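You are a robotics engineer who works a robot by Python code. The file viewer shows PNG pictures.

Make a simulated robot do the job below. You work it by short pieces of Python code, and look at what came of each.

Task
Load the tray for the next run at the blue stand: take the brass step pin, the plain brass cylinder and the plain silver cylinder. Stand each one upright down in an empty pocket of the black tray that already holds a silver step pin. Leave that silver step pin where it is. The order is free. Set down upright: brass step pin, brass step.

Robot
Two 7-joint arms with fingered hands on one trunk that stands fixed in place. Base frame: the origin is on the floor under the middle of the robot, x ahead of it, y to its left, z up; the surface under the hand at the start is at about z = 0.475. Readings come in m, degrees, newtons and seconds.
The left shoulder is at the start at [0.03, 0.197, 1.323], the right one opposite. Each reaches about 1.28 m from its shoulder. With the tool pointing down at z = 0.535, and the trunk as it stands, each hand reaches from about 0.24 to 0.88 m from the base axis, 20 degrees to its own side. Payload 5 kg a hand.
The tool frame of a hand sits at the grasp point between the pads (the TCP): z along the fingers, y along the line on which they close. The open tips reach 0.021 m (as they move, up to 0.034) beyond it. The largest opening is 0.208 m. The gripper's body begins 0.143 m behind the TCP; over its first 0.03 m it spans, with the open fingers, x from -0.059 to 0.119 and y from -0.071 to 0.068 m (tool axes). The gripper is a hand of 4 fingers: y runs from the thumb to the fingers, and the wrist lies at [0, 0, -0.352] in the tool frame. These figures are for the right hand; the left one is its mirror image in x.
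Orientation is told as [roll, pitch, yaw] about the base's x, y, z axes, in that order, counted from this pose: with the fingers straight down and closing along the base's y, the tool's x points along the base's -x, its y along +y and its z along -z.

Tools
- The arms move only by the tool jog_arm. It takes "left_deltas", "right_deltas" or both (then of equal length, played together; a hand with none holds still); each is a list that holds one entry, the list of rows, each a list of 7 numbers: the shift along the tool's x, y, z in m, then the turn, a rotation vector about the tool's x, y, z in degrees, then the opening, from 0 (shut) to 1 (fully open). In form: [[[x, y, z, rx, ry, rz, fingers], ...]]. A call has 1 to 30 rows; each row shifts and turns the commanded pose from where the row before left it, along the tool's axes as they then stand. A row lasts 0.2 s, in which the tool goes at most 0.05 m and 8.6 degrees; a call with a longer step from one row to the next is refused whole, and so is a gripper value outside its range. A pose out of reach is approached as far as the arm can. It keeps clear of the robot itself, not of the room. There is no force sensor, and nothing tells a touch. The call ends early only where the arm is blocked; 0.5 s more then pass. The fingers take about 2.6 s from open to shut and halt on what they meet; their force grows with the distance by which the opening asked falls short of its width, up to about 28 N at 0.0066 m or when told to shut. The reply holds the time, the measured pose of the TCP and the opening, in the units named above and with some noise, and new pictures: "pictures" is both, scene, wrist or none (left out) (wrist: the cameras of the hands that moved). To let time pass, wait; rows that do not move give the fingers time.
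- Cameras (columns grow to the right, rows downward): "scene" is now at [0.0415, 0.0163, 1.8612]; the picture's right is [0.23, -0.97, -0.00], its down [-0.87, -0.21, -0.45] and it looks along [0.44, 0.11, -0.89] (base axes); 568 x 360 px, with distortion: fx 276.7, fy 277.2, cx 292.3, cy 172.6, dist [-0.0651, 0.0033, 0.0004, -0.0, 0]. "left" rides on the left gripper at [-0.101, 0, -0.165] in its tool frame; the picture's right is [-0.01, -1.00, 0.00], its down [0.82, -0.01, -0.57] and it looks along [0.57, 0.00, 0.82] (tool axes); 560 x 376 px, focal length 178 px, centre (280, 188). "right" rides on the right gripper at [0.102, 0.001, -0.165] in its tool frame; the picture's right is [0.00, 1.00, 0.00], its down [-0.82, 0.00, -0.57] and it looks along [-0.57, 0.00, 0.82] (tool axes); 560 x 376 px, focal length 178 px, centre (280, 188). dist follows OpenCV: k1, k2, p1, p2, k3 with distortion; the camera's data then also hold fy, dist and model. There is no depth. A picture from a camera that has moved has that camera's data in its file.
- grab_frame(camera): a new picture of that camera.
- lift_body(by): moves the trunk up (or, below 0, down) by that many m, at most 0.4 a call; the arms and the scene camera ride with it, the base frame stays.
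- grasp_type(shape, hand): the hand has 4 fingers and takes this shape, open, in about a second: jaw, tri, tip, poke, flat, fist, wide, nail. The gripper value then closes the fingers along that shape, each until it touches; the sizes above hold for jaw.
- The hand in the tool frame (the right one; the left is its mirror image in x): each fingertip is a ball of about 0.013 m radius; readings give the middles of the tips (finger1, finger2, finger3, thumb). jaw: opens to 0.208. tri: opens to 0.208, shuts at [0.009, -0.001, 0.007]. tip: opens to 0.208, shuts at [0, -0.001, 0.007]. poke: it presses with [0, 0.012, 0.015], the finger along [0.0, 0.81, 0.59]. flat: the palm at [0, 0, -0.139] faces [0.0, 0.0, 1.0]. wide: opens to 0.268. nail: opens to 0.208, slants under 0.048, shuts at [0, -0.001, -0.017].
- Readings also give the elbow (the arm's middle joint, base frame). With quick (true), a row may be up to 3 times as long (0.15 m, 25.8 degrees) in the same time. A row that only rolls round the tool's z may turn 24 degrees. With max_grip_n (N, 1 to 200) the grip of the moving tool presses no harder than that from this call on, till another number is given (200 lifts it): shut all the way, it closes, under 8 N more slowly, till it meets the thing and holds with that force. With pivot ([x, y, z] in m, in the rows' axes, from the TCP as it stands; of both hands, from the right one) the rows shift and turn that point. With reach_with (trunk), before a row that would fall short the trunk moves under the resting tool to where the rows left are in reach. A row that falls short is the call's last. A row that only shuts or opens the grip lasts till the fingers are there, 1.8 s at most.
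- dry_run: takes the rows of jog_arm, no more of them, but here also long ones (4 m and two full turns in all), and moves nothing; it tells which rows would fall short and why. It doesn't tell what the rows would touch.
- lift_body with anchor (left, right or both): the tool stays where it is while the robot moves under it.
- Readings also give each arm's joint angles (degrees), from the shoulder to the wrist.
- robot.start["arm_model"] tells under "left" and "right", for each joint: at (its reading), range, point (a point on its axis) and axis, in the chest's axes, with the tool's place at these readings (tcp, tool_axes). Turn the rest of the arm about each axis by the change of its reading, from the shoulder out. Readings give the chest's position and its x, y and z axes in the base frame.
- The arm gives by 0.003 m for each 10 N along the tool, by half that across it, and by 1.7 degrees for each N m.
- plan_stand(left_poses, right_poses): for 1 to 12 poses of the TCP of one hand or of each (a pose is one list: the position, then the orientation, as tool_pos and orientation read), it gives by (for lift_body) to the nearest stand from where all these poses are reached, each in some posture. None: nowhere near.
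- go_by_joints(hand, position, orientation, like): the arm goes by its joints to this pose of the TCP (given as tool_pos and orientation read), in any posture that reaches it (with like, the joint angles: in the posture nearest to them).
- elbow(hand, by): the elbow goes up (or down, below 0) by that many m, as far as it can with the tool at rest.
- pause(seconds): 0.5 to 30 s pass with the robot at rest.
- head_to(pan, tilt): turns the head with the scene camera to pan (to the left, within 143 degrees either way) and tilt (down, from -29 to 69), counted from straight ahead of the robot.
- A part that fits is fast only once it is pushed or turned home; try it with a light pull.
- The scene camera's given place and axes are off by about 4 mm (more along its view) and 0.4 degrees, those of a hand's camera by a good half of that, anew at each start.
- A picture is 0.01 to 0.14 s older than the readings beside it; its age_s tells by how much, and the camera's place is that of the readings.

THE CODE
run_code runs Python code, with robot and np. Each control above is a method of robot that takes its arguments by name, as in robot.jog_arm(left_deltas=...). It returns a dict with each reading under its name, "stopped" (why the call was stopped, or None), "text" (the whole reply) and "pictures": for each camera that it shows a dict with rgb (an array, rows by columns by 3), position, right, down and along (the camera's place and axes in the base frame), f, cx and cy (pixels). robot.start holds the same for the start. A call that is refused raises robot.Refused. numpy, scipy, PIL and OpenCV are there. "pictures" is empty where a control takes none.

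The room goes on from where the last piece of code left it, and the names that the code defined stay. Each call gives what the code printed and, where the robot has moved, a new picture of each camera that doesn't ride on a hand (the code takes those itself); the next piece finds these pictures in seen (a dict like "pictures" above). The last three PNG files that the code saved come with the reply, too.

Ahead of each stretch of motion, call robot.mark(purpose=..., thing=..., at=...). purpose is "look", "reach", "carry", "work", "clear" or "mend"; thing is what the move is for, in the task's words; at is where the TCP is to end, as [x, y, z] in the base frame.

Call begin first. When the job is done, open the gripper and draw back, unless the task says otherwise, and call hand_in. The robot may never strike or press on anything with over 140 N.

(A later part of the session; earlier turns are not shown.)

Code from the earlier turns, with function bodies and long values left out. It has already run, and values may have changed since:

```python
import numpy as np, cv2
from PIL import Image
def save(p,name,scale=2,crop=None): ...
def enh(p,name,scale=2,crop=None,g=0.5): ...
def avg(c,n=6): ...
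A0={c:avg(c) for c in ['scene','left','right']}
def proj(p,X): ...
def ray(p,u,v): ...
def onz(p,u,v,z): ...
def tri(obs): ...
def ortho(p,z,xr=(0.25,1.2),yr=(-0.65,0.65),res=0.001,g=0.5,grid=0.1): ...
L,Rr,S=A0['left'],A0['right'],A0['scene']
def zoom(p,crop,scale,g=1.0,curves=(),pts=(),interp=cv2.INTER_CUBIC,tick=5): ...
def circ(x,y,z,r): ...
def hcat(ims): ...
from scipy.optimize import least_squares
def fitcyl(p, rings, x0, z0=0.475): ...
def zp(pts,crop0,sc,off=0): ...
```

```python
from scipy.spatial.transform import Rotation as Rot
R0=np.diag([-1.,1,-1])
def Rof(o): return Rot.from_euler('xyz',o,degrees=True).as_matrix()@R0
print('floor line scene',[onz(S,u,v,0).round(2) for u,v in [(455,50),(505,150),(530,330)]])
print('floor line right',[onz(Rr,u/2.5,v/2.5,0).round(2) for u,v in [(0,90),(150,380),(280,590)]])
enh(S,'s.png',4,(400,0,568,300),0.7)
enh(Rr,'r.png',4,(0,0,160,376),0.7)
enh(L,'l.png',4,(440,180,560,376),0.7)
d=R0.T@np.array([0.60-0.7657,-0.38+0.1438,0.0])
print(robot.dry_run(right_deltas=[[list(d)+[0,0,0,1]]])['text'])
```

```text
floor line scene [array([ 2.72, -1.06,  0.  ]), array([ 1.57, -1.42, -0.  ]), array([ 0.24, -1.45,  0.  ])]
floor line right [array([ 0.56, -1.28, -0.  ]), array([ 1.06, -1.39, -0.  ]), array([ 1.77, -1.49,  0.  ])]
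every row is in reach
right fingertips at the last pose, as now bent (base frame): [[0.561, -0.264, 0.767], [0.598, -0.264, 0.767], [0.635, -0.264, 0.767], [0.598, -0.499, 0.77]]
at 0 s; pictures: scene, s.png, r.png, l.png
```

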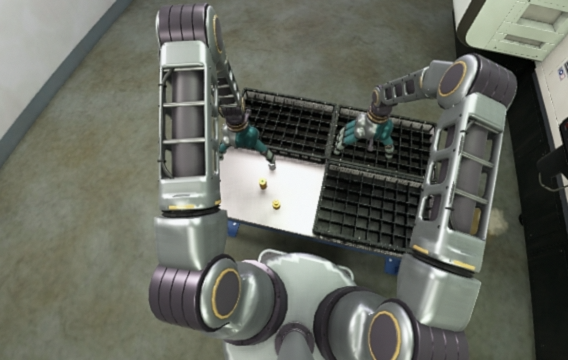

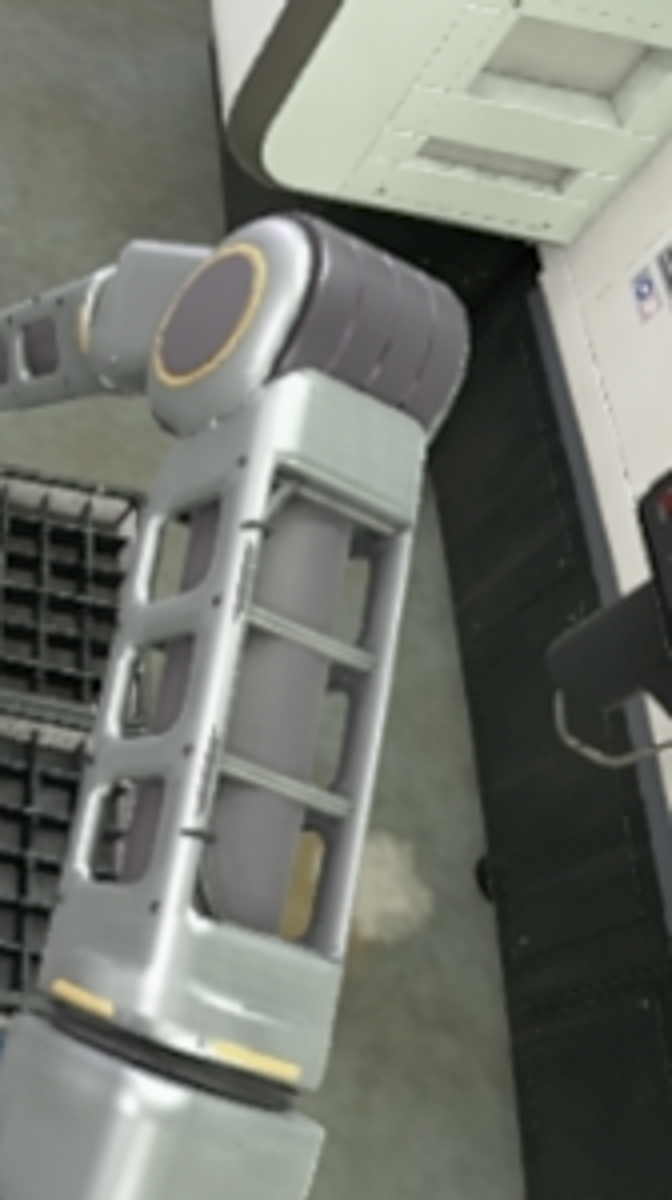

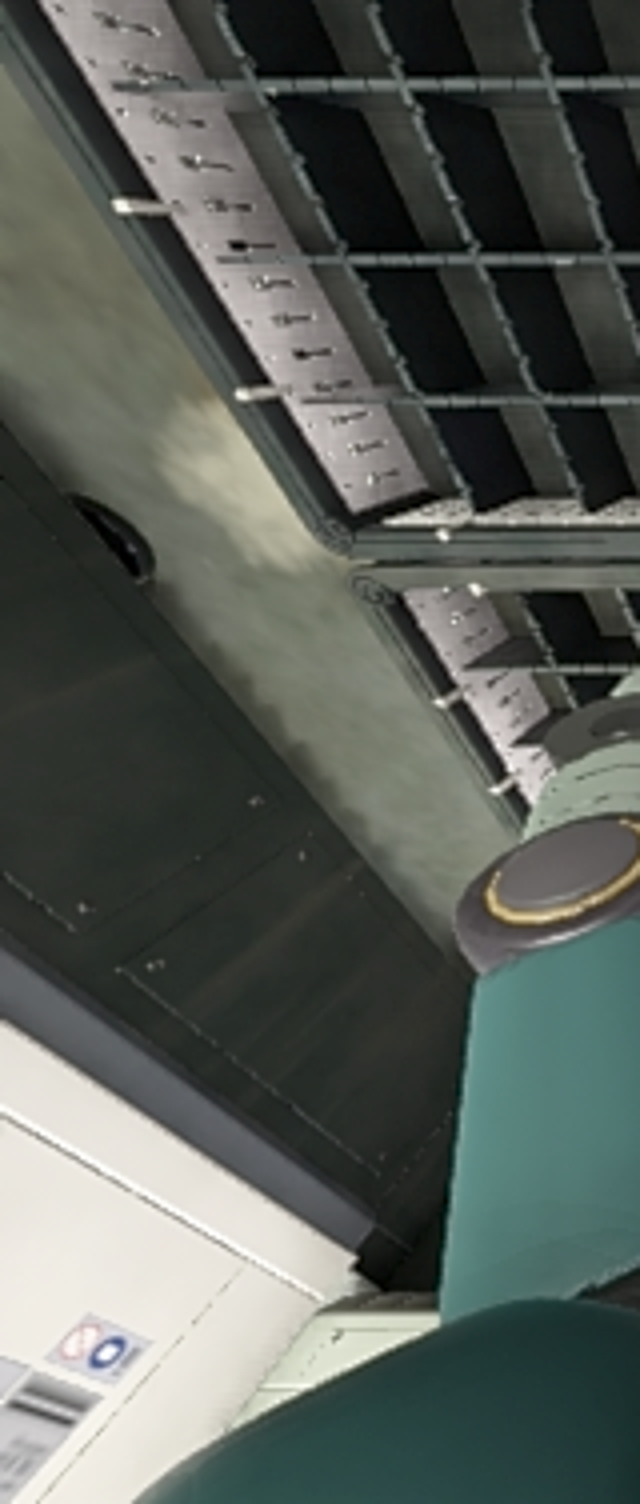

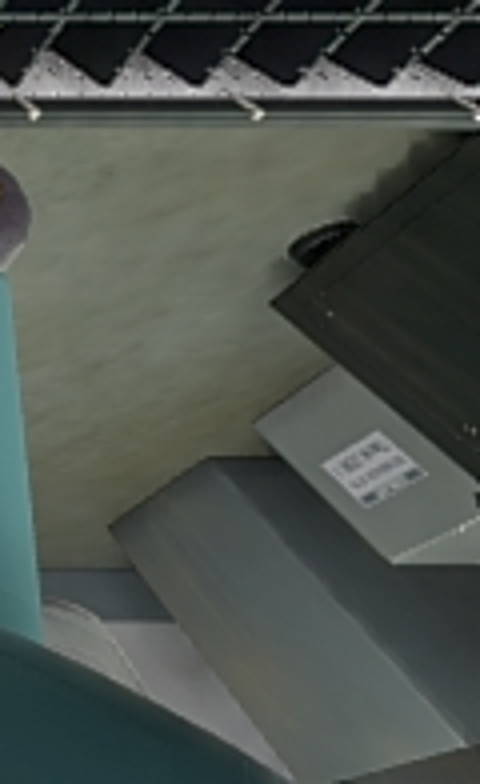

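```python
st=robot.start
CMD={h:{'p':np.array(st[h+'_tool_pos'],float),'R':Rof(st[h+'_orientation']),'g':1.0} for h in ['left','right']}
LAST={}
def rows_from(h,poses):
    p,R=CMD[h]['p'].copy(),CMD[h]['R'].copy(); rows=[]
    for q,Q,g in poses:
        rows.append([float(v) for v in list(R.T@(q-p))+list(Rot.from_matrix(R.T@Q).as_rotvec(degrees=True))+[g]])
        p,R=q,Q
    return rows
def path(h,way,R1=None,g1=None,vmax=0.04,acc=0.014,blend=0.04,gspan=(0,1),vend=None):
    p0,Ra,g0=CMD[h]['p'],CMD[h]['R'],CMD[h]['g']
    R1=Ra if R1 is None else R1; g1=g0 if g1 is None else g1
    W=[p0]+[np.array(w,float) for w in way]; pts=[W[0]]
    for i in range(1,len(W)-1):
        a,b,c=W[i-1],W[i],W[i+1]
        la,lc=np.linalg.norm(a-b),np.linalg.norm(c-b)
        A=b+(a-b)/la*min(blend,la*.49); C=b+(c-b)/lc*min(blend,lc*.49)
        for t in np.linspace(0,1,15): pts.append((1-t)**2*A+2*t*(1-t)*b+t*t*C)
    pts.append(W[-1]); pts=np.array(pts)
    s=np.r_[0,np.cumsum(np.linalg.norm(np.diff(pts,axis=0),axis=1))]; Lg=s[-1]
    rv=Rot.from_matrix(Ra.T@R1).as_rotvec(); ang=np.degrees(np.linalg.norm(rv))
    dec=acc if vend is None else vend
    for n in range(1,60):
        k=np.arange(n); v=np.minimum(np.minimum((k+1)*acc,(n-k)*dec),vmax)
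        if v.sum()>=Lg and ang*v.max()/v.sum()<=8: break
    f=np.cumsum(v)/v.sum(); poses=[]
    for fi in f:
        q=np.array([np.interp(fi*Lg,s,pts[:,j]) for j in range(3)])
        gf=np.clip((fi-gspan[0])/(gspan[1]-gspan[0]),0,1)
        poses.append((q,Ra@Rot.from_rotvec(rv*fi).as_matrix(),float(g0+(g1-g0)*gf)))
    return poses
def show(r,h):
    print('stopped',r['stopped'],'clock',r['clock'])
    for k in ['tool_pos','orientation','width','fingertips','joint angles','elbow']: print(' ',k,r.get(h+'_'+k))
    print('  cmd',CMD[h]['p'].round(4),'g',round(CMD[h]['g'],3))
def run(h,poses,**kw):
    rows=rows_from(h,poses)
    r=robot.jog_arm(**{h+'_deltas':[rows]},**kw)
    q,Q,g=poses[-1]; CMD[h]={'p':q.copy(),'R':Q.copy(),'g':g}
    LAST[h]=r; show(r,h); return r
tgt=[0.59,-0.40,0.775]
robot.mark(purpose='look',thing='silver step pin in the black tray',at=tgt)
r=run('right',path('right',[tgt],vmax=0.048,acc=0.018))
print(r['text'])
R1=avg('right'); S1=avg('scene')
enh(R1,'r.png',2.5,None,0.6)
Image.fromarray(ortho(R1,0.53,(0.35,0.9),(-0.65,0.1),0.0006)).save('o.png')
```

```text
stopped None clock 3.0
  tool_pos [0.5901, -0.4021, 0.7767]
  orientation [-0.1, 0.0, -0.1]
  width 0.2077
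  fingertips [[0.0376, 0.1156, 0.0094], [0.0005, 0.116, 0.0094], [-0.0364, 0.1159, 0.0091], [0.0, -0.1181, 0.0056]]
  joint angles [17.7, 50.0, -9.1, 106.4, -36.6, 19.3, -78.8]
  elbow [0.4004, -0.4119, 1.5383]
  cmd [ 0.59  -0.4    0.775] g 1.0
clock: 3.0
left_tool_pos: [0.6254, 0.3776, 0.7437]
left_orientation: [0.0, 0.0, 0.1]
left_width: 0.208
left_shape: jaw
left_fingertips: [[-0.0375, 0.1167, 0.0079], [-0.0001, 0.1165, 0.0081], [0.0368, 0.1162, 0.0078], [-0.0003, -0.1205, 0.0063]]
left_joint angles: [5.1, 58.3, -23.3, 100.2, 1.9, 17.6, 71.4]
left_elbow: [0.4525, 0.3232, 1.5093]
right_tool_pos: [0.5901, -0.4021, 0.7767]
right_orientation: [-0.1, 0.0, -0.1]
right_width: 0.2077
right_shape: jaw
right_fingertips: [[0.0376, 0.1156, 0.0094], [0.0005, 0.116, 0.0094], [-0.0364, 0.1159, 0.0091], [0.0, -0.1181, 0.0056]]
right_joint angles: [17.7, 50.0, -9.1, 106.4, -36.6, 19.3, -78.8]
right_elbow: [0.4004, -0.4119, 1.5383]
right joints allow a turn about the tool's z of: [340.0, -120.0]
trunk travel left (down, up): [-0.175, 0.315]
chest position: [0.0059, -0.0001, 1.3211]
chest axes: [[1.0, 0.0, -0.0042], [0.0, 1.0, 0.0002], [0.0042, -0.0002, 1.0]]
head pan, tilt: [13.4, 62.7]
at 3 s; pictures: scene, r.png, o.png
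```

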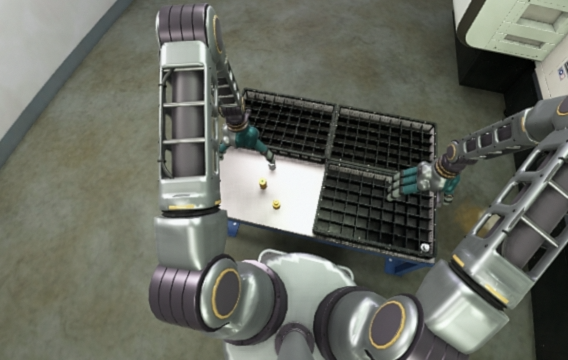

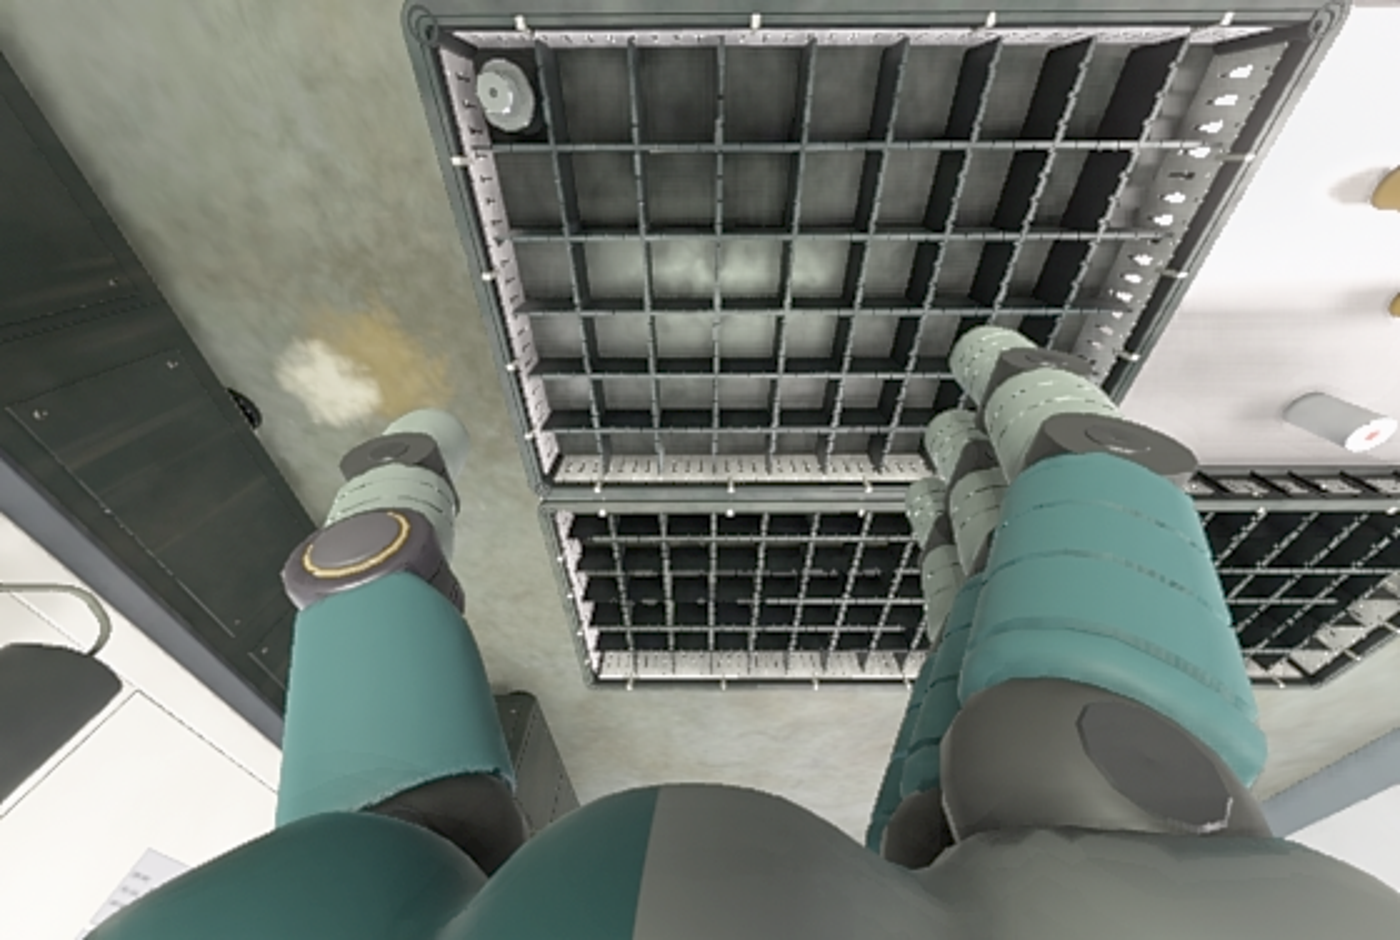

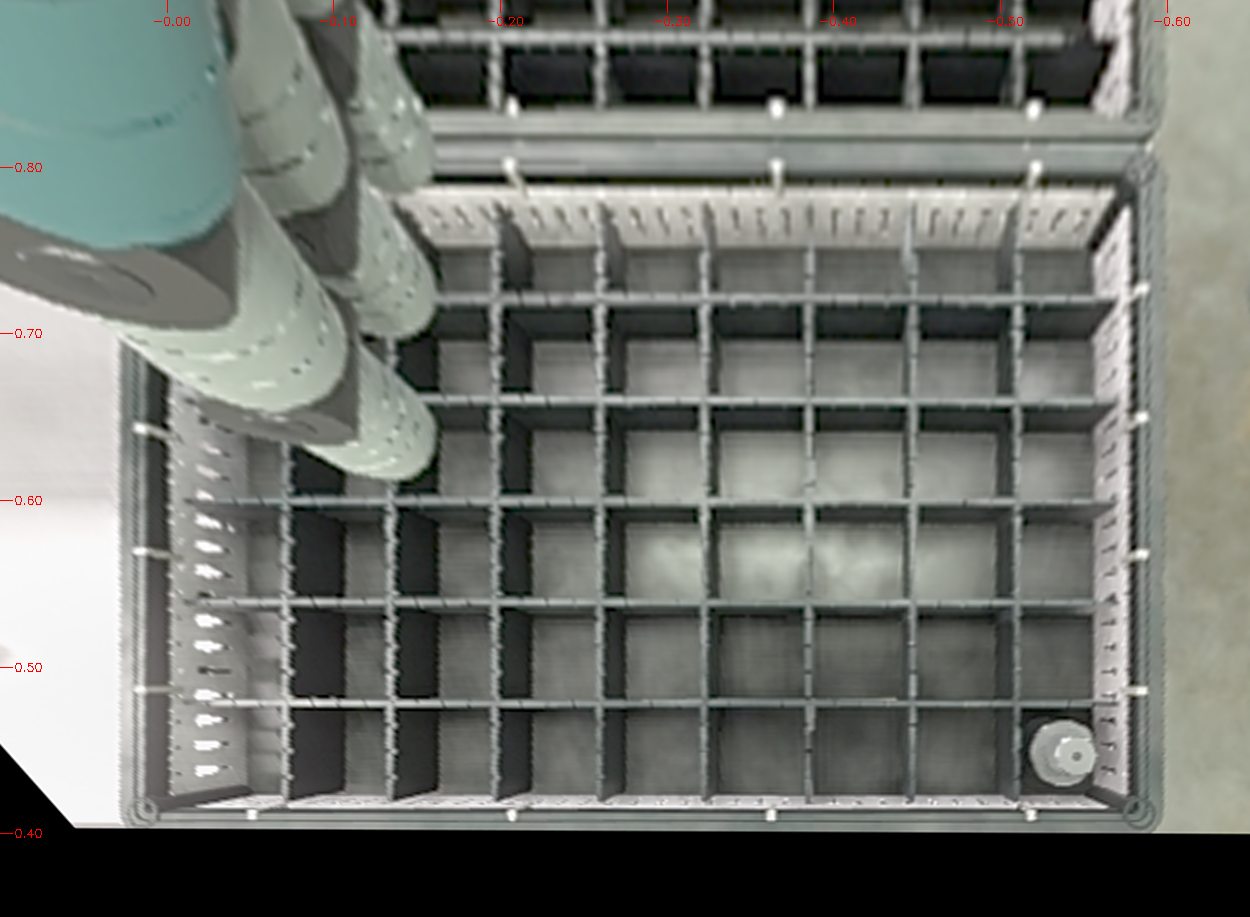

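```python
def samp(p,X,g=0.6):
    uv=proj(p,X).astype(np.float32); a=((p['rgb']/255.)**g).mean(2).astype(np.float32)
    return cv2.remap(a,uv[...,0],uv[...,1],cv2.INTER_CUBIC)
def prof_y(p,z,x0,x1,y0,y1,res=0.0002):
    xs=np.arange(x0,x1,0.001); ys=np.arange(y0,y1,res)
    Xg,Yg=np.meshgrid(xs,ys,indexing='ij'); return ys,samp(p,np.stack([Xg,Yg,0*Xg+z],-1)).mean(0)
def prof_x(p,z,x0,x1,y0,y1,res=0.0002):
    xs=np.arange(x0,x1,res); ys=np.arange(y0,y1,0.001)
    Xg,Yg=np.meshgrid(xs,ys,indexing='ij'); return xs,samp(p,np.stack([Xg,Yg,0*Xg+z],-1)).mean(1)
from scipy.signal import find_peaks
from scipy.ndimage import gaussian_filter1d as gf
def peaks(t,v,prom=0.04):
    w=gf(v,4)-gf(v,20); i,_=find_peaks(w,prominence=prom,distance=150); return t[i].round(4)
print(Rr['position'],R1['position'])
for nm,p,xr in [('R0',Rr,(0.61,0.65)),('R1',R1,(0.55,0.59)),('R1b',R1,(0.485,0.525)),('L',L,(0.55,0.59))]:
    ys,v=prof_y(p,0.53,*xr,-0.54,-0.05); print(nm,'y',peaks(ys,v))
    d=np.gradient(gf(v,3)); i,_=find_peaks(np.abs(d),prominence=0.002); print('   edges',[(round(ys[k],4),int(np.sign(d[k]))) for k in i])
for nm,p,yr in [('R0',Rr,(-0.25,-0.21)),('R1',R1,(-0.25,-0.21)),('R1b',R1,(-0.44,-0.40)),('L',L,(-0.125,-0.085))]:
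    xs,v=prof_x(p,0.53,0.45,0.75,*yr); print(nm,'x',peaks(xs,v))
```

```text
[ 0.6646 -0.1438  0.9388] [ 0.4877 -0.3993  0.941 ]
R0 y [-0.5116 -0.4806 -0.4488 -0.386  -0.3234 -0.2608 -0.1982 -0.1364 -0.0728]
   edges [(np.float64(-0.5302), -1), (np.float64(-0.5266), 1), (np.float64(-0.5134), 1), (np.float64(-0.5092), -1), (np.float64(-0.4744), -1), (np.float64(-0.471), 1), (np.float64(-0.4508), 1), (np.float64(-0.4466), -1), (np.float64(-0.4184), -1), (np.float64(-0.4152), 1), (np.float64(-0.3878), 1), (np.float64(-0.384), -1), (np.float64(-0.3624), -1), (np.float64(-0.3592), 1), (np.float64(-0.3252), 1), (np.float64(-0.3214), -1), (np.float64(-0.3064), -1), (np.float64(-0.3032), 1), (np.float64(-0.2624), 1), (np.float64(-0.2588), -1), (np.float64(-0.2502), -1), (np.float64(-0.2472), 1), (np.float64(-0.1998), 1), (np.float64(-0.1964), -1), (np.float64(-0.191), 1), (np.float64(-0.146), -1), (np.float64(-0.1416), -1), (np.float64(-0.138), 1), (np.float64(-0.1346), -1), (np.float64(-0.0894), -1), (np.float64(-0.082), -1), (np.float64(-0.0746), 1), (np.float64(-0.0714), -1)]
R1 y [-0.5102 -0.4478 -0.3842 -0.3218 -0.2596 -0.1968 -0.1654 -0.134  -0.071 ]
   edges [(np.float64(-0.512), 1), (np.float64(-0.5082), -1), (np.float64(-0.501), -1), (np.float64(-0.4972), 1), (np.float64(-0.4494), 1), (np.float64(-0.4456), -1), (np.float64(-0.4414), 1), (np.float64(-0.3966), -1), (np.float64(-0.3856), 1), (np.float64(-0.3826), -1), (np.float64(-0.3782), 1), (np.float64(-0.3408), -1), (np.float64(-0.3316), -1), (np.float64(-0.3242), 1), (np.float64(-0.318), -1), (np.float64(-0.2754), -1), (np.float64(-0.2714), 1), (np.float64(-0.266), -1), (np.float64(-0.2618), 1), (np.float64(-0.2576), -1), (np.float64(-0.2192), -1), (np.float64(-0.215), 1), (np.float64(-0.2036), -1), (np.float64(-0.1994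), 1), (np.float64(-0.1946), -1), (np.float64(-0.1632), -1), (np.float64(-0.1594), 1), (np.float64(-0.1408), -1), (np.float64(-0.1366), 1), (np.float64(-0.1318), -1), (np.float64(-0.1072), -1), (np.float64(-0.1034), 1), (np.float64(-0.0736), 1), (np.float64(-0.0688), -1)]
R1b y [-0.51   -0.4474 -0.3848 -0.3222 -0.2594 -0.1966 -0.1652 -0.1338 -0.071 ]
   edges [(np.float64(-0.5116), 1), (np.float64(-0.5082), -1), (np.float64(-0.5), -1), (np.float64(-0.4968), 1), (np.float64(-0.449), 1), (np.float64(-0.4456), -1), (np.float64(-0.441), 1), (np.float64(-0.392), -1), (np.float64(-0.3868), 1), (np.float64(-0.3828), -1), (np.float64(-0.3322), -1), (np.float64(-0.3242), 1), (np.float64(-0.3204), -1), (np.float64(-0.2754), -1), (np.float64(-0.2718), 1), (np.float64(-0.2654), -1), (np.float64(-0.2614), 1), (np.float64(-0.2576), -1), (np.float64(-0.2192), -1), (np.float64(-0.2156), 1), (np.float64(-0.2028), -1), (np.float64(-0.199), 1), (np.float64(-0.1946), -1), (np.float64(-0.1632), -1), (np.float64(-0.1596), 1), (np.float64(-0.1404), -1), (np.float64(-0.1364), 1), (np.float64(-0.1318), -1), (np.float64(-0.1276), 1), (np.float64(-0.1074), -1), (np.float64(-0.1038), 1), (np.float64(-0.0734), 1), (np.float64(-0.069), -1), (np.float64(-0.0652), 1), (np.float64(-0.0524), -1)]
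L y [-0.1984 -0.135  -0.0716]
   edges [(np.float64(-0.264), 1), (np.float64(-0.2054), -1), (np.float64(-0.201), 1), (np.float64(-0.1958), -1), (np.float64(-0.142), -1), (np.float64(-0.1376), 1), (np.float64(-0.1326), -1), (np.float64(-0.0784), -1), (np.float64(-0.0742), 1), (np.float64(-0.0694), -1)]
R0 x [0.602  0.6626 0.7236]
R1 x [0.478  0.539  0.5996 0.6608 0.7208]
R1b x [0.4784 0.5386 0.6006 0.66   0.7214]
L x [0.4768 0.5386 0.5992 0.6606 0.7218]
at 3 s; pictures: none, as the robot has not moved
```

```python
robot.mark(purpose='reach',thing='plain brass cylinder',at=[0.600,0.316,0.54])
r=robot.grasp_type(shape='tip',hand='left'); show(r,'left')
L1=avg('left',3); enh(L1,'l.png',2.5,None,0.8)
```

```text
stopped None clock 3.9
  tool_pos [0.6255, 0.3776, 0.7437]
  orientation [0.0, 0.0, 0.1]
  width 0.2081
  fingertips [[-0.0369, 0.161, -0.0163], [-0.0001, 0.1165, 0.0081], [0.0368, 0.1612, -0.0162], [-0.0003, -0.1205, 0.0063]]
  joint angles [5.0, 58.3, -23.3, 100.3, 1.9, 17.5, 71.4]
  elbow [0.4553, 0.3222, 1.5095]
  cmd [0.6251 0.3767 0.744 ] g 1.0
at 4 s; pictures: scene, l.png
```

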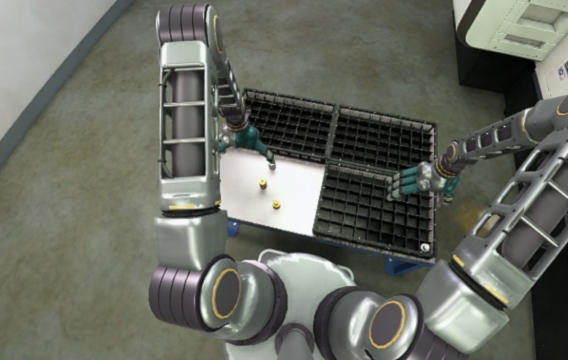

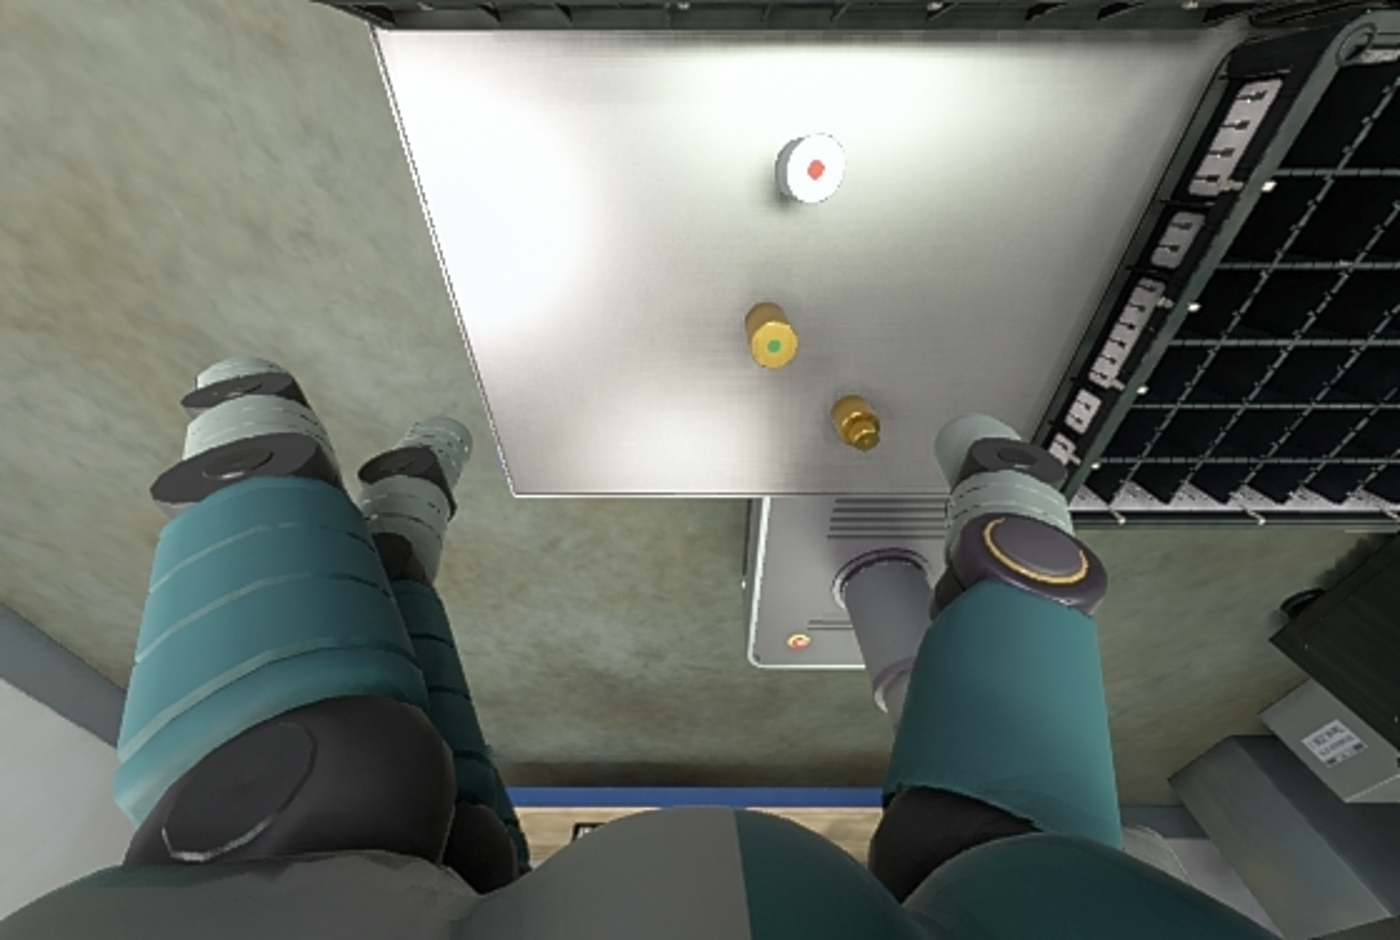

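```python
CMD['left']['R']=Rof([0,0,0.05]); CMD['left']['p']=np.array([0.6254,0.3775,0.7438])
r=run('left',path('left',[[0.600,0.316,0.645],[0.600,0.316,0.590]],R1=Rof([0,0,0]),g1=0.33,vmax=0.032,acc=0.011))
L2=avg('left',4); enh(L2,'l.png',2.5,None,0.8)
print(L2['position'],L2['along'],L2['right'])
```

```text
stopped None clock 6.9
  tool_pos [0.5992, 0.3158, 0.5928]
  orientation [0.0, 0.0, 0.0]
  width 0.0685
  fingertips [[-0.037, 0.161, -0.0174], [0.0002, 0.041, 0.0082], [0.0371, 0.1605, -0.0168], [0.0006, -0.0537, 0.0051]]
  joint angles [6.5, 74.8, -21.0, 94.3, 5.4, 7.6, 73.1]
  elbow [0.4968, 0.2939, 1.3833]
  cmd [0.6   0.316 0.59 ] g 0.33
[0.7004 0.3155 0.7573] [-0.5736 -0.003  -0.8191] [ 0.0035 -1.      0.0013]
at 7 s; pictures: scene, l.png
```

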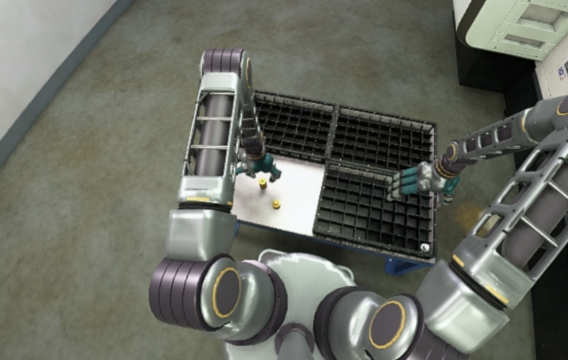

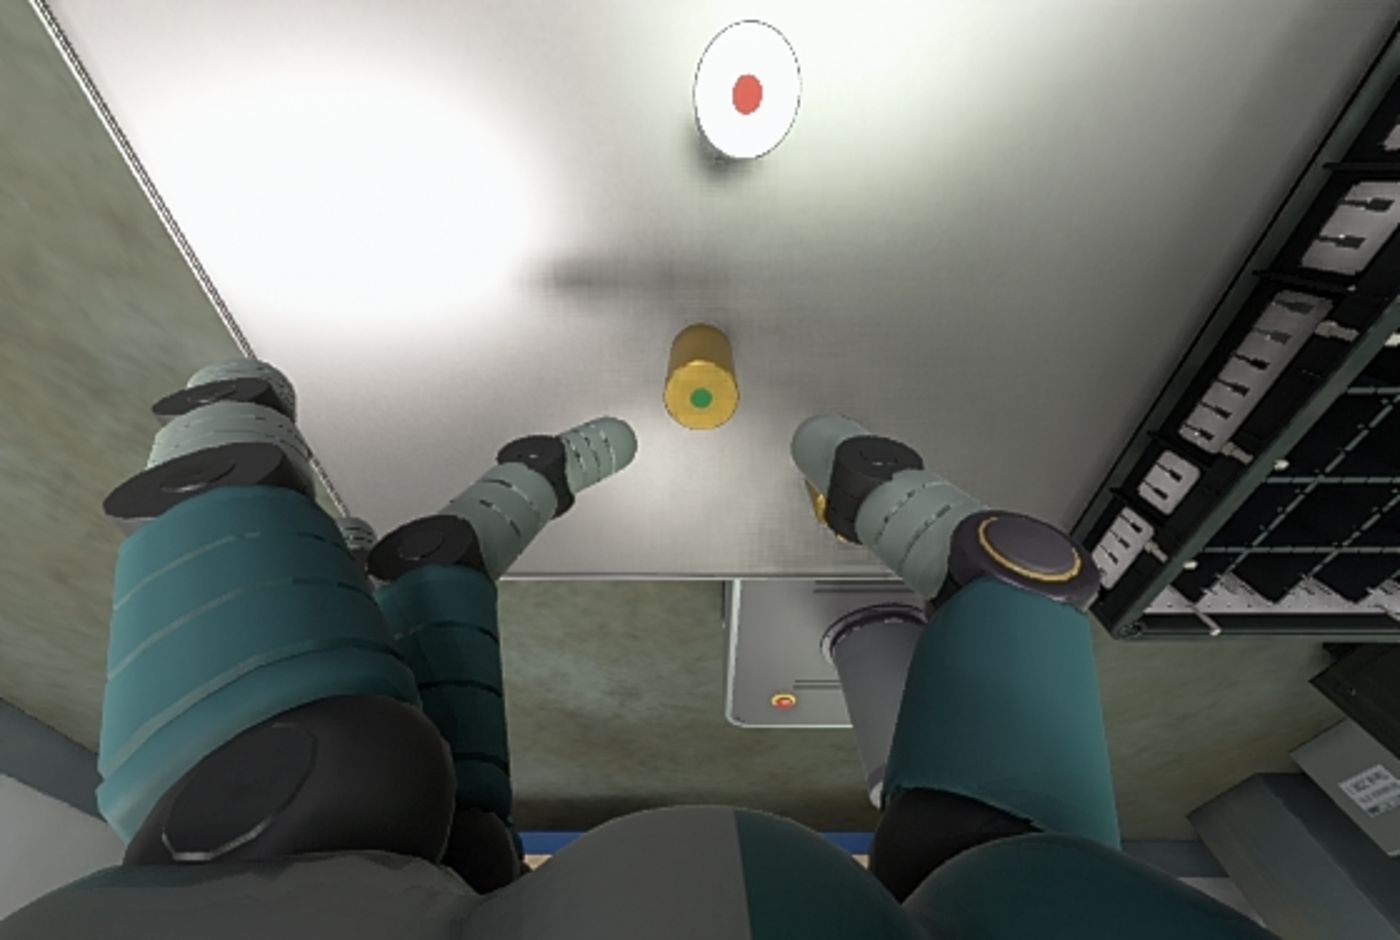

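```python
def dot(p,u,v,col,w=10):
    a=p['rgb'].astype(float); u0,v0=int(u)-w,int(v)-w; s=a[v0:v0+2*w+1,u0:u0+2*w+1]
    m=(s[...,1]-s[...,0]) if col=='g' else (s[...,0]-s[...,1])
    lo=np.median(m) if col=='r' else np.percentile(m,30)
    m=np.clip((m-lo)/(m.max()-lo)-0.45,0,0.3)
    vv,uu=np.mgrid[:m.shape[0],:m.shape[1]]; return u0+(uu*m).sum()/m.sum(), v0+(vv*m).sum()/m.sum()
g0=dot(L,309,138,'g',6); g1=dot(L1,309,138,'g',6); g2=dot(L2,280,159,'g',8)
s0=dot(L,326,68,'r',8); s1=dot(L1,326,68,'r',8); s2=dot(L2,298,37,'r',14)
print(g0,g1,g2,s0,s1,s2)
print('brass',tri([(L,*g0),(L1,*g1),(L2,*g2)]))
print('silver',tri([(L,*s0),(L1,*s1),(L2,*s2)]))
def state(h):
    r=robot.grab_frame(camera=h); return r
r=state('left'); print(r.keys()); print(r['text'])
def tipsW(r,h):
    return np.array(r[h+'_tool_pos'])+np.array(r[h+'_fingertips'])@Rof(r[h+'_orientation']).T
def ballc(p,c,rad):
    d=c-p['position']; D=np.linalg.norm(d); d/=D; a=np.cross(d,[0,1,0]); a/=np.linalg.norm(a); b=np.cross(d,a)
    t=np.linspace(0,2*np.pi,60); return c+rad*(np.cos(t)[:,None]*a+np.sin(t)[:,None]*b)
T=tipsW(LAST['left'],'left')
cv=[(ballc(L2,T[1],0.013),(255,0,0)),(ballc(L2,T[3],0.013),(255,0,0)),(circ(.599,.3155,.475,.02),(0,0,255)),(circ(.599,.3155,.537,.02),(0,0,255))]
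Image.fromarray(zoom(L2,(210,115,360,210),9,0.8,cv)).save('a.png')
```

```text
(np.float64(309.2466539196941), np.float64(138.2791586998088)) (np.float64(309.1498751040799), np.float64(137.96877601998335)) (np.float64(280.0292682926829), np.float64(158.7998780487805)) (np.float64(326.03471587794627), np.float64(67.94061757719714)) (np.float64(325.87109375), np.float64(67.328125)) (np.float64(298.42387626872886), np.float64(37.29086515224746))
brass (array([0.59682191, 0.31513784, 0.54067908]), [array([0.4, 0.6]), array([-0.2, -0.4]), array([-0.2, -0.3])])
silver (array([0.72067269, 0.29805697, 0.5385731 ]), [array([0.4, 0.5]), array([-0.3, -0.6]), array([-0.2,  0.3])])
dict_keys(['stopped', 'text', 'taken', 'pictures'])
taken
at 7 s; pictures: a.png
```

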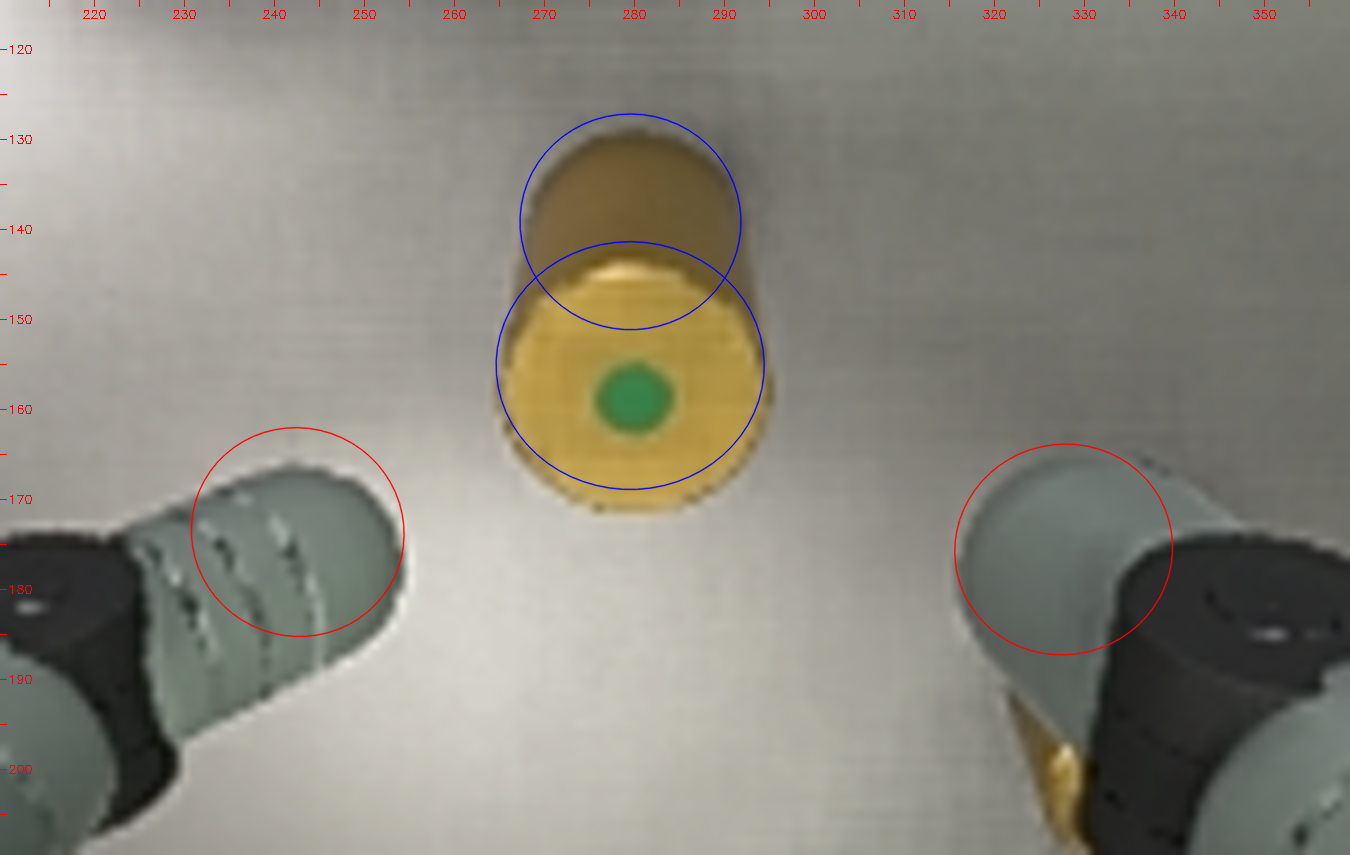

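```python
for i in range(3):
    p=robot.grab_frame(camera='left')['pictures']['left']; print(p['position'],p['along'],p['right'])
T0=tipsW(robot.start,'left')
cv0=[(ballc(L,T0[i],0.013),(255,0,0)) for i in range(4)]
Image.fromarray(hcat([zoom(L,(140,125,210,220),9,0.8,cv0),zoom(L,(360,150,420,210),9,0.8,cv0)])).save('a.png')
T0r=tipsW(robot.start,'right')
cv0=[(ballc(Rr,T0r[i],0.013),(255,0,0)) for i in range(4)]
Image.fromarray(hcat([zoom(Rr,(140,150,200,210),9,0.8,cv0),zoom(Rr,(350,125,420,220),9,0.8,cv0)])).save('b.png')
```

```text
[0.7004 0.3155 0.7573] [-0.5736 -0.003  -0.8191] [ 0.0035 -1.      0.0013]
[0.7004 0.3155 0.7573] [-0.5736 -0.003  -0.8191] [ 0.0035 -1.      0.0013]
[0.7004 0.3155 0.7573] [-0.5736 -0.003  -0.8191] [ 0.0035 -1.      0.0013]
at 7 s; pictures: a.png, b.png
```

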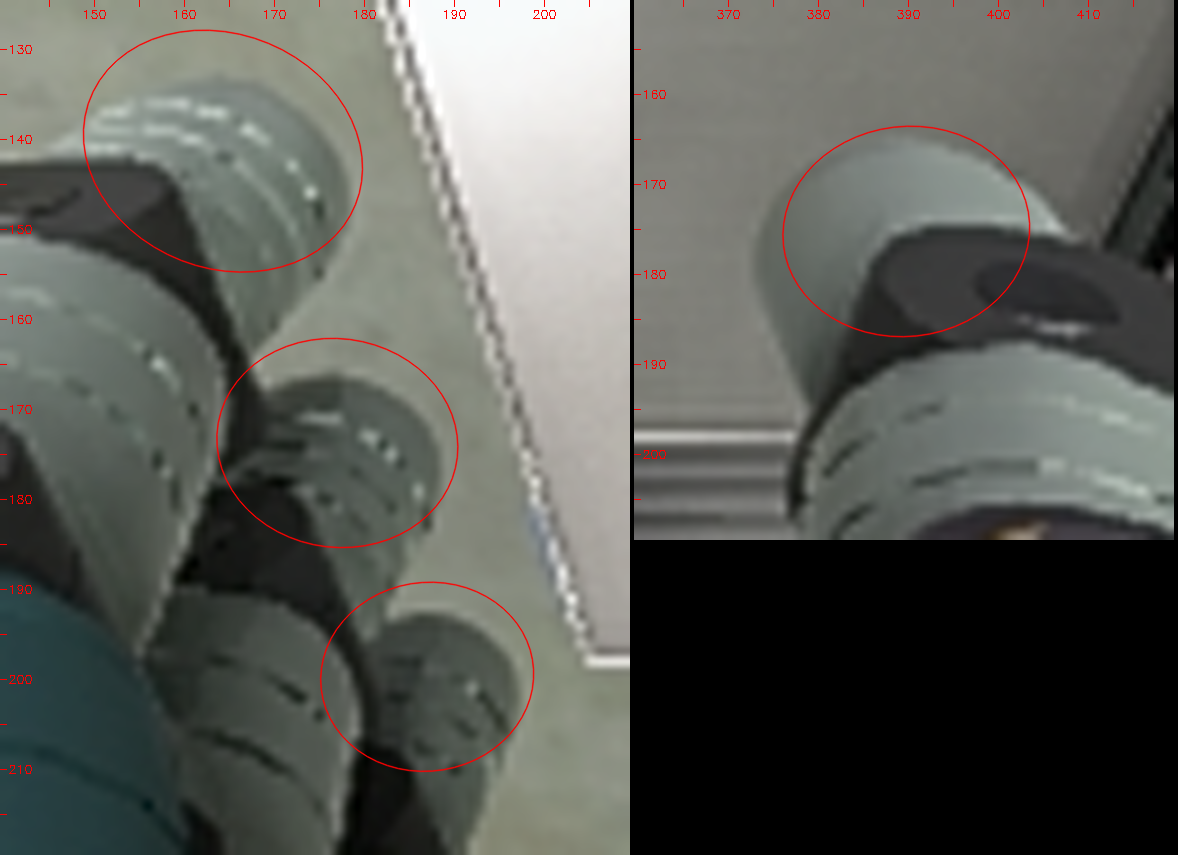

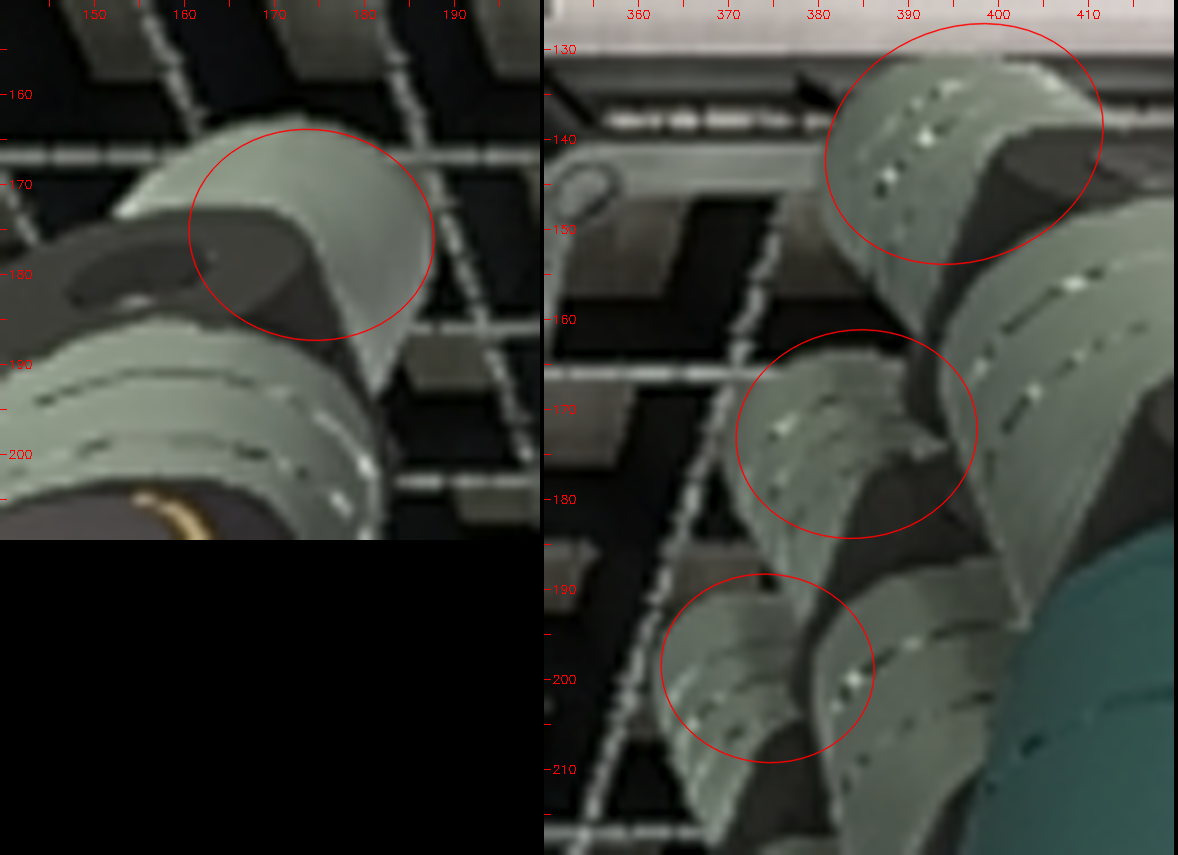

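```python
def fixcam(p,dd=0.0030,dr=0.0005):
    q=dict(p); q['position']=p['position']-dd*p['down']-dr*p['right']; return q
off=np.array([-0.0007,-0.0003,0.0025])
tgt=np.array([0.6005,0.3195,0.5385])
robot.mark(purpose='reach',thing='plain brass cylinder',at=list(tgt))
r=run('left',path('left',[tgt-off],g1=0.29,vmax=0.02,acc=0.008,vend=0.005))
L3=avg('left',3); T=tipsW(r,'left'); print(T)
q=fixcam(L3)
print('tri',tri([(fixcam(L1),*g1),(fixcam(L2),*g2),(q,*dot(L3,284,180,'g',12))]))
cv=[(ballc(q,T[1],0.012),(255,0,0)),(ballc(q,T[3],0.014),(255,0,0)),(circ(.6005,.3155,.475,.02),(0,0,255)),(circ(.6005,.3155,.539,.02),(0,0,255))]
Image.fromarray(zoom(q,(210,125,360,220),9,0.8,cv)).save('a.png')
```

```text
stopped None clock 8.6
  tool_pos [0.6005, 0.3191, 0.5388]
  orientation [-0.1, 0.1, 0.0]
  width 0.0616
  fingertips [[-0.0372, 0.1585, -0.0141], [0.0009, 0.0433, 0.0086], [0.0368, 0.1583, -0.0137], [-0.0001, -0.0458, 0.0049]]
  joint angles [9.1, 80.8, -20.6, 88.1, 5.8, 7.5, 72.4]
  elbow [0.4988, 0.295, 1.3257]
  cmd [0.6012 0.3198 0.536 ] g 0.29
[[0.63772407 0.47762437 0.5525584 ]
 [0.59958486 0.36238492 0.53012602]
 [0.56372348 0.47742367 0.5522879 ]
 [0.60059159 0.27329152 0.53397978]]
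tri (array([0.59722674, 0.31481673, 0.53520413]), [array([-0.2, -0.1]), array([ 0.4, -0.2]), array([-0.1,  0.3])])
at 9 s; pictures: scene, a.png
```

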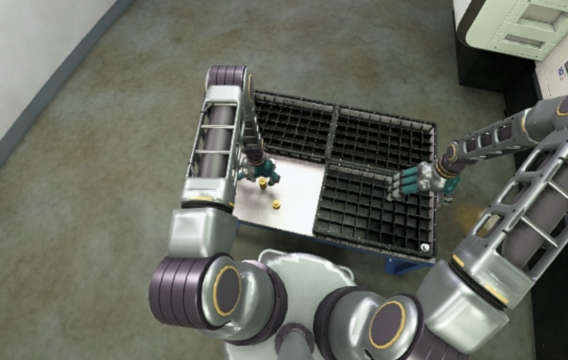

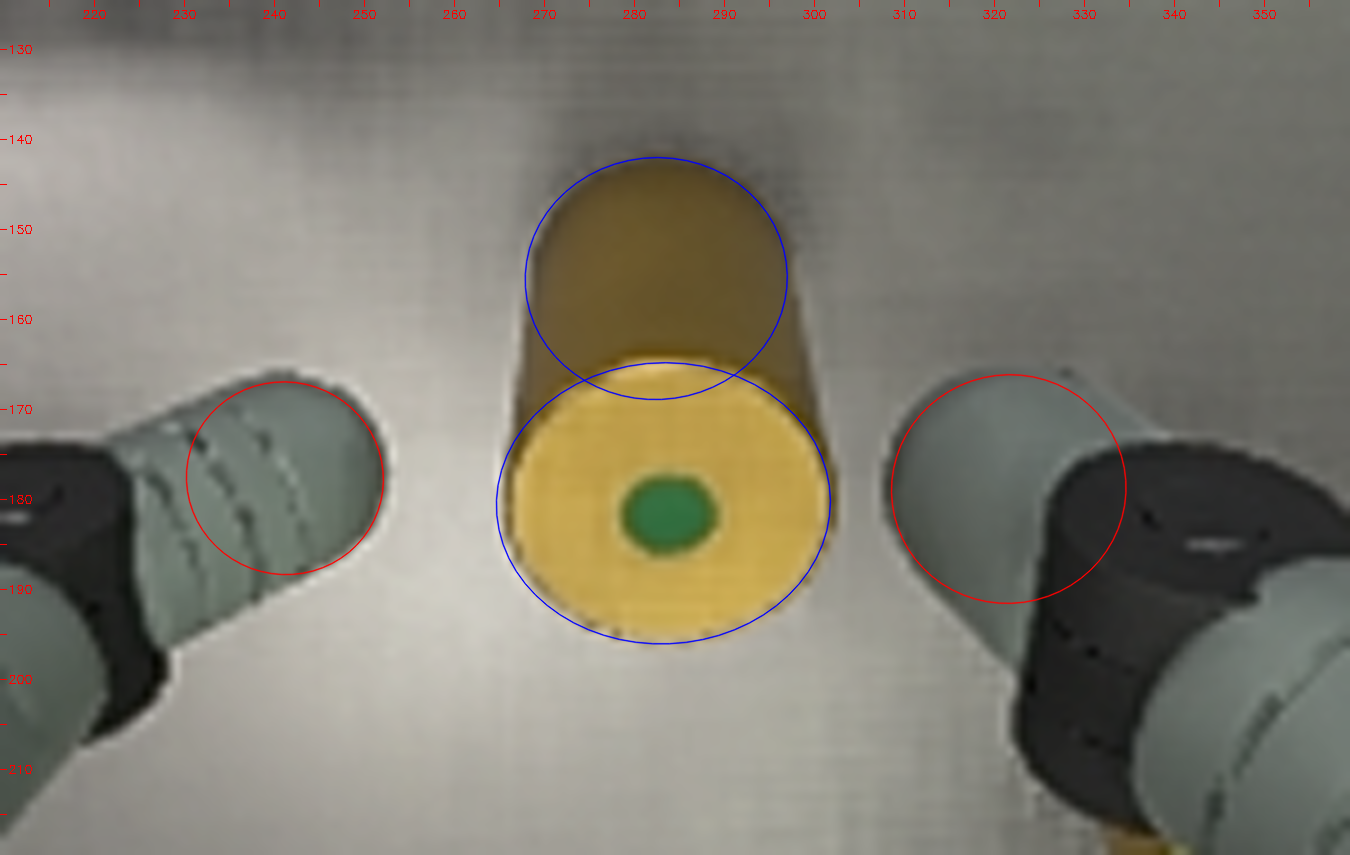

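```python
p=CMD['left']['p']+[0,-0.0025,-0.0013]; R=CMD['left']['R']
r=run('left',[(p,R,0.25),(p,R,0.0)])
L4=avg('left',3); T=tipsW(r,'left'); print(T)
q=fixcam(L4)
cv=[(ballc(q,T[1],0.012),(255,0,0)),(ballc(q,T[3],0.014),(255,0,0)),(circ(.6005,.3155,.475,.02),(0,0,255)),(circ(.6005,.3155,.539,.02),(0,0,255))]
Image.fromarray(zoom(q,(210,125,360,220),9,0.8,cv)).save('a.png')
```

```text
stopped None clock 11.0
  tool_pos [0.5996, 0.3172, 0.5361]
  orientation [0.0, 0.0, 0.0]
  width 0.0351
  fingertips [[-0.0359, 0.1352, 0.0013], [0.0, 0.0291, 0.0077], [0.0368, 0.1381, 0.0002], [-0.0005, -0.0315, 0.0048]]
  joint angles [8.9, 81.0, -20.6, 88.2, 6.0, 7.2, 72.5]
  elbow [0.5014, 0.2922, 1.3255]
  cmd [0.6012 0.3173 0.5347] g 0.0
[[0.6355 0.4524 0.5348]
 [0.5996 0.3463 0.5284]
 [0.5628 0.4553 0.5359]
 [0.6001 0.2857 0.5313]]
at 11 s; pictures: scene, a.png
```

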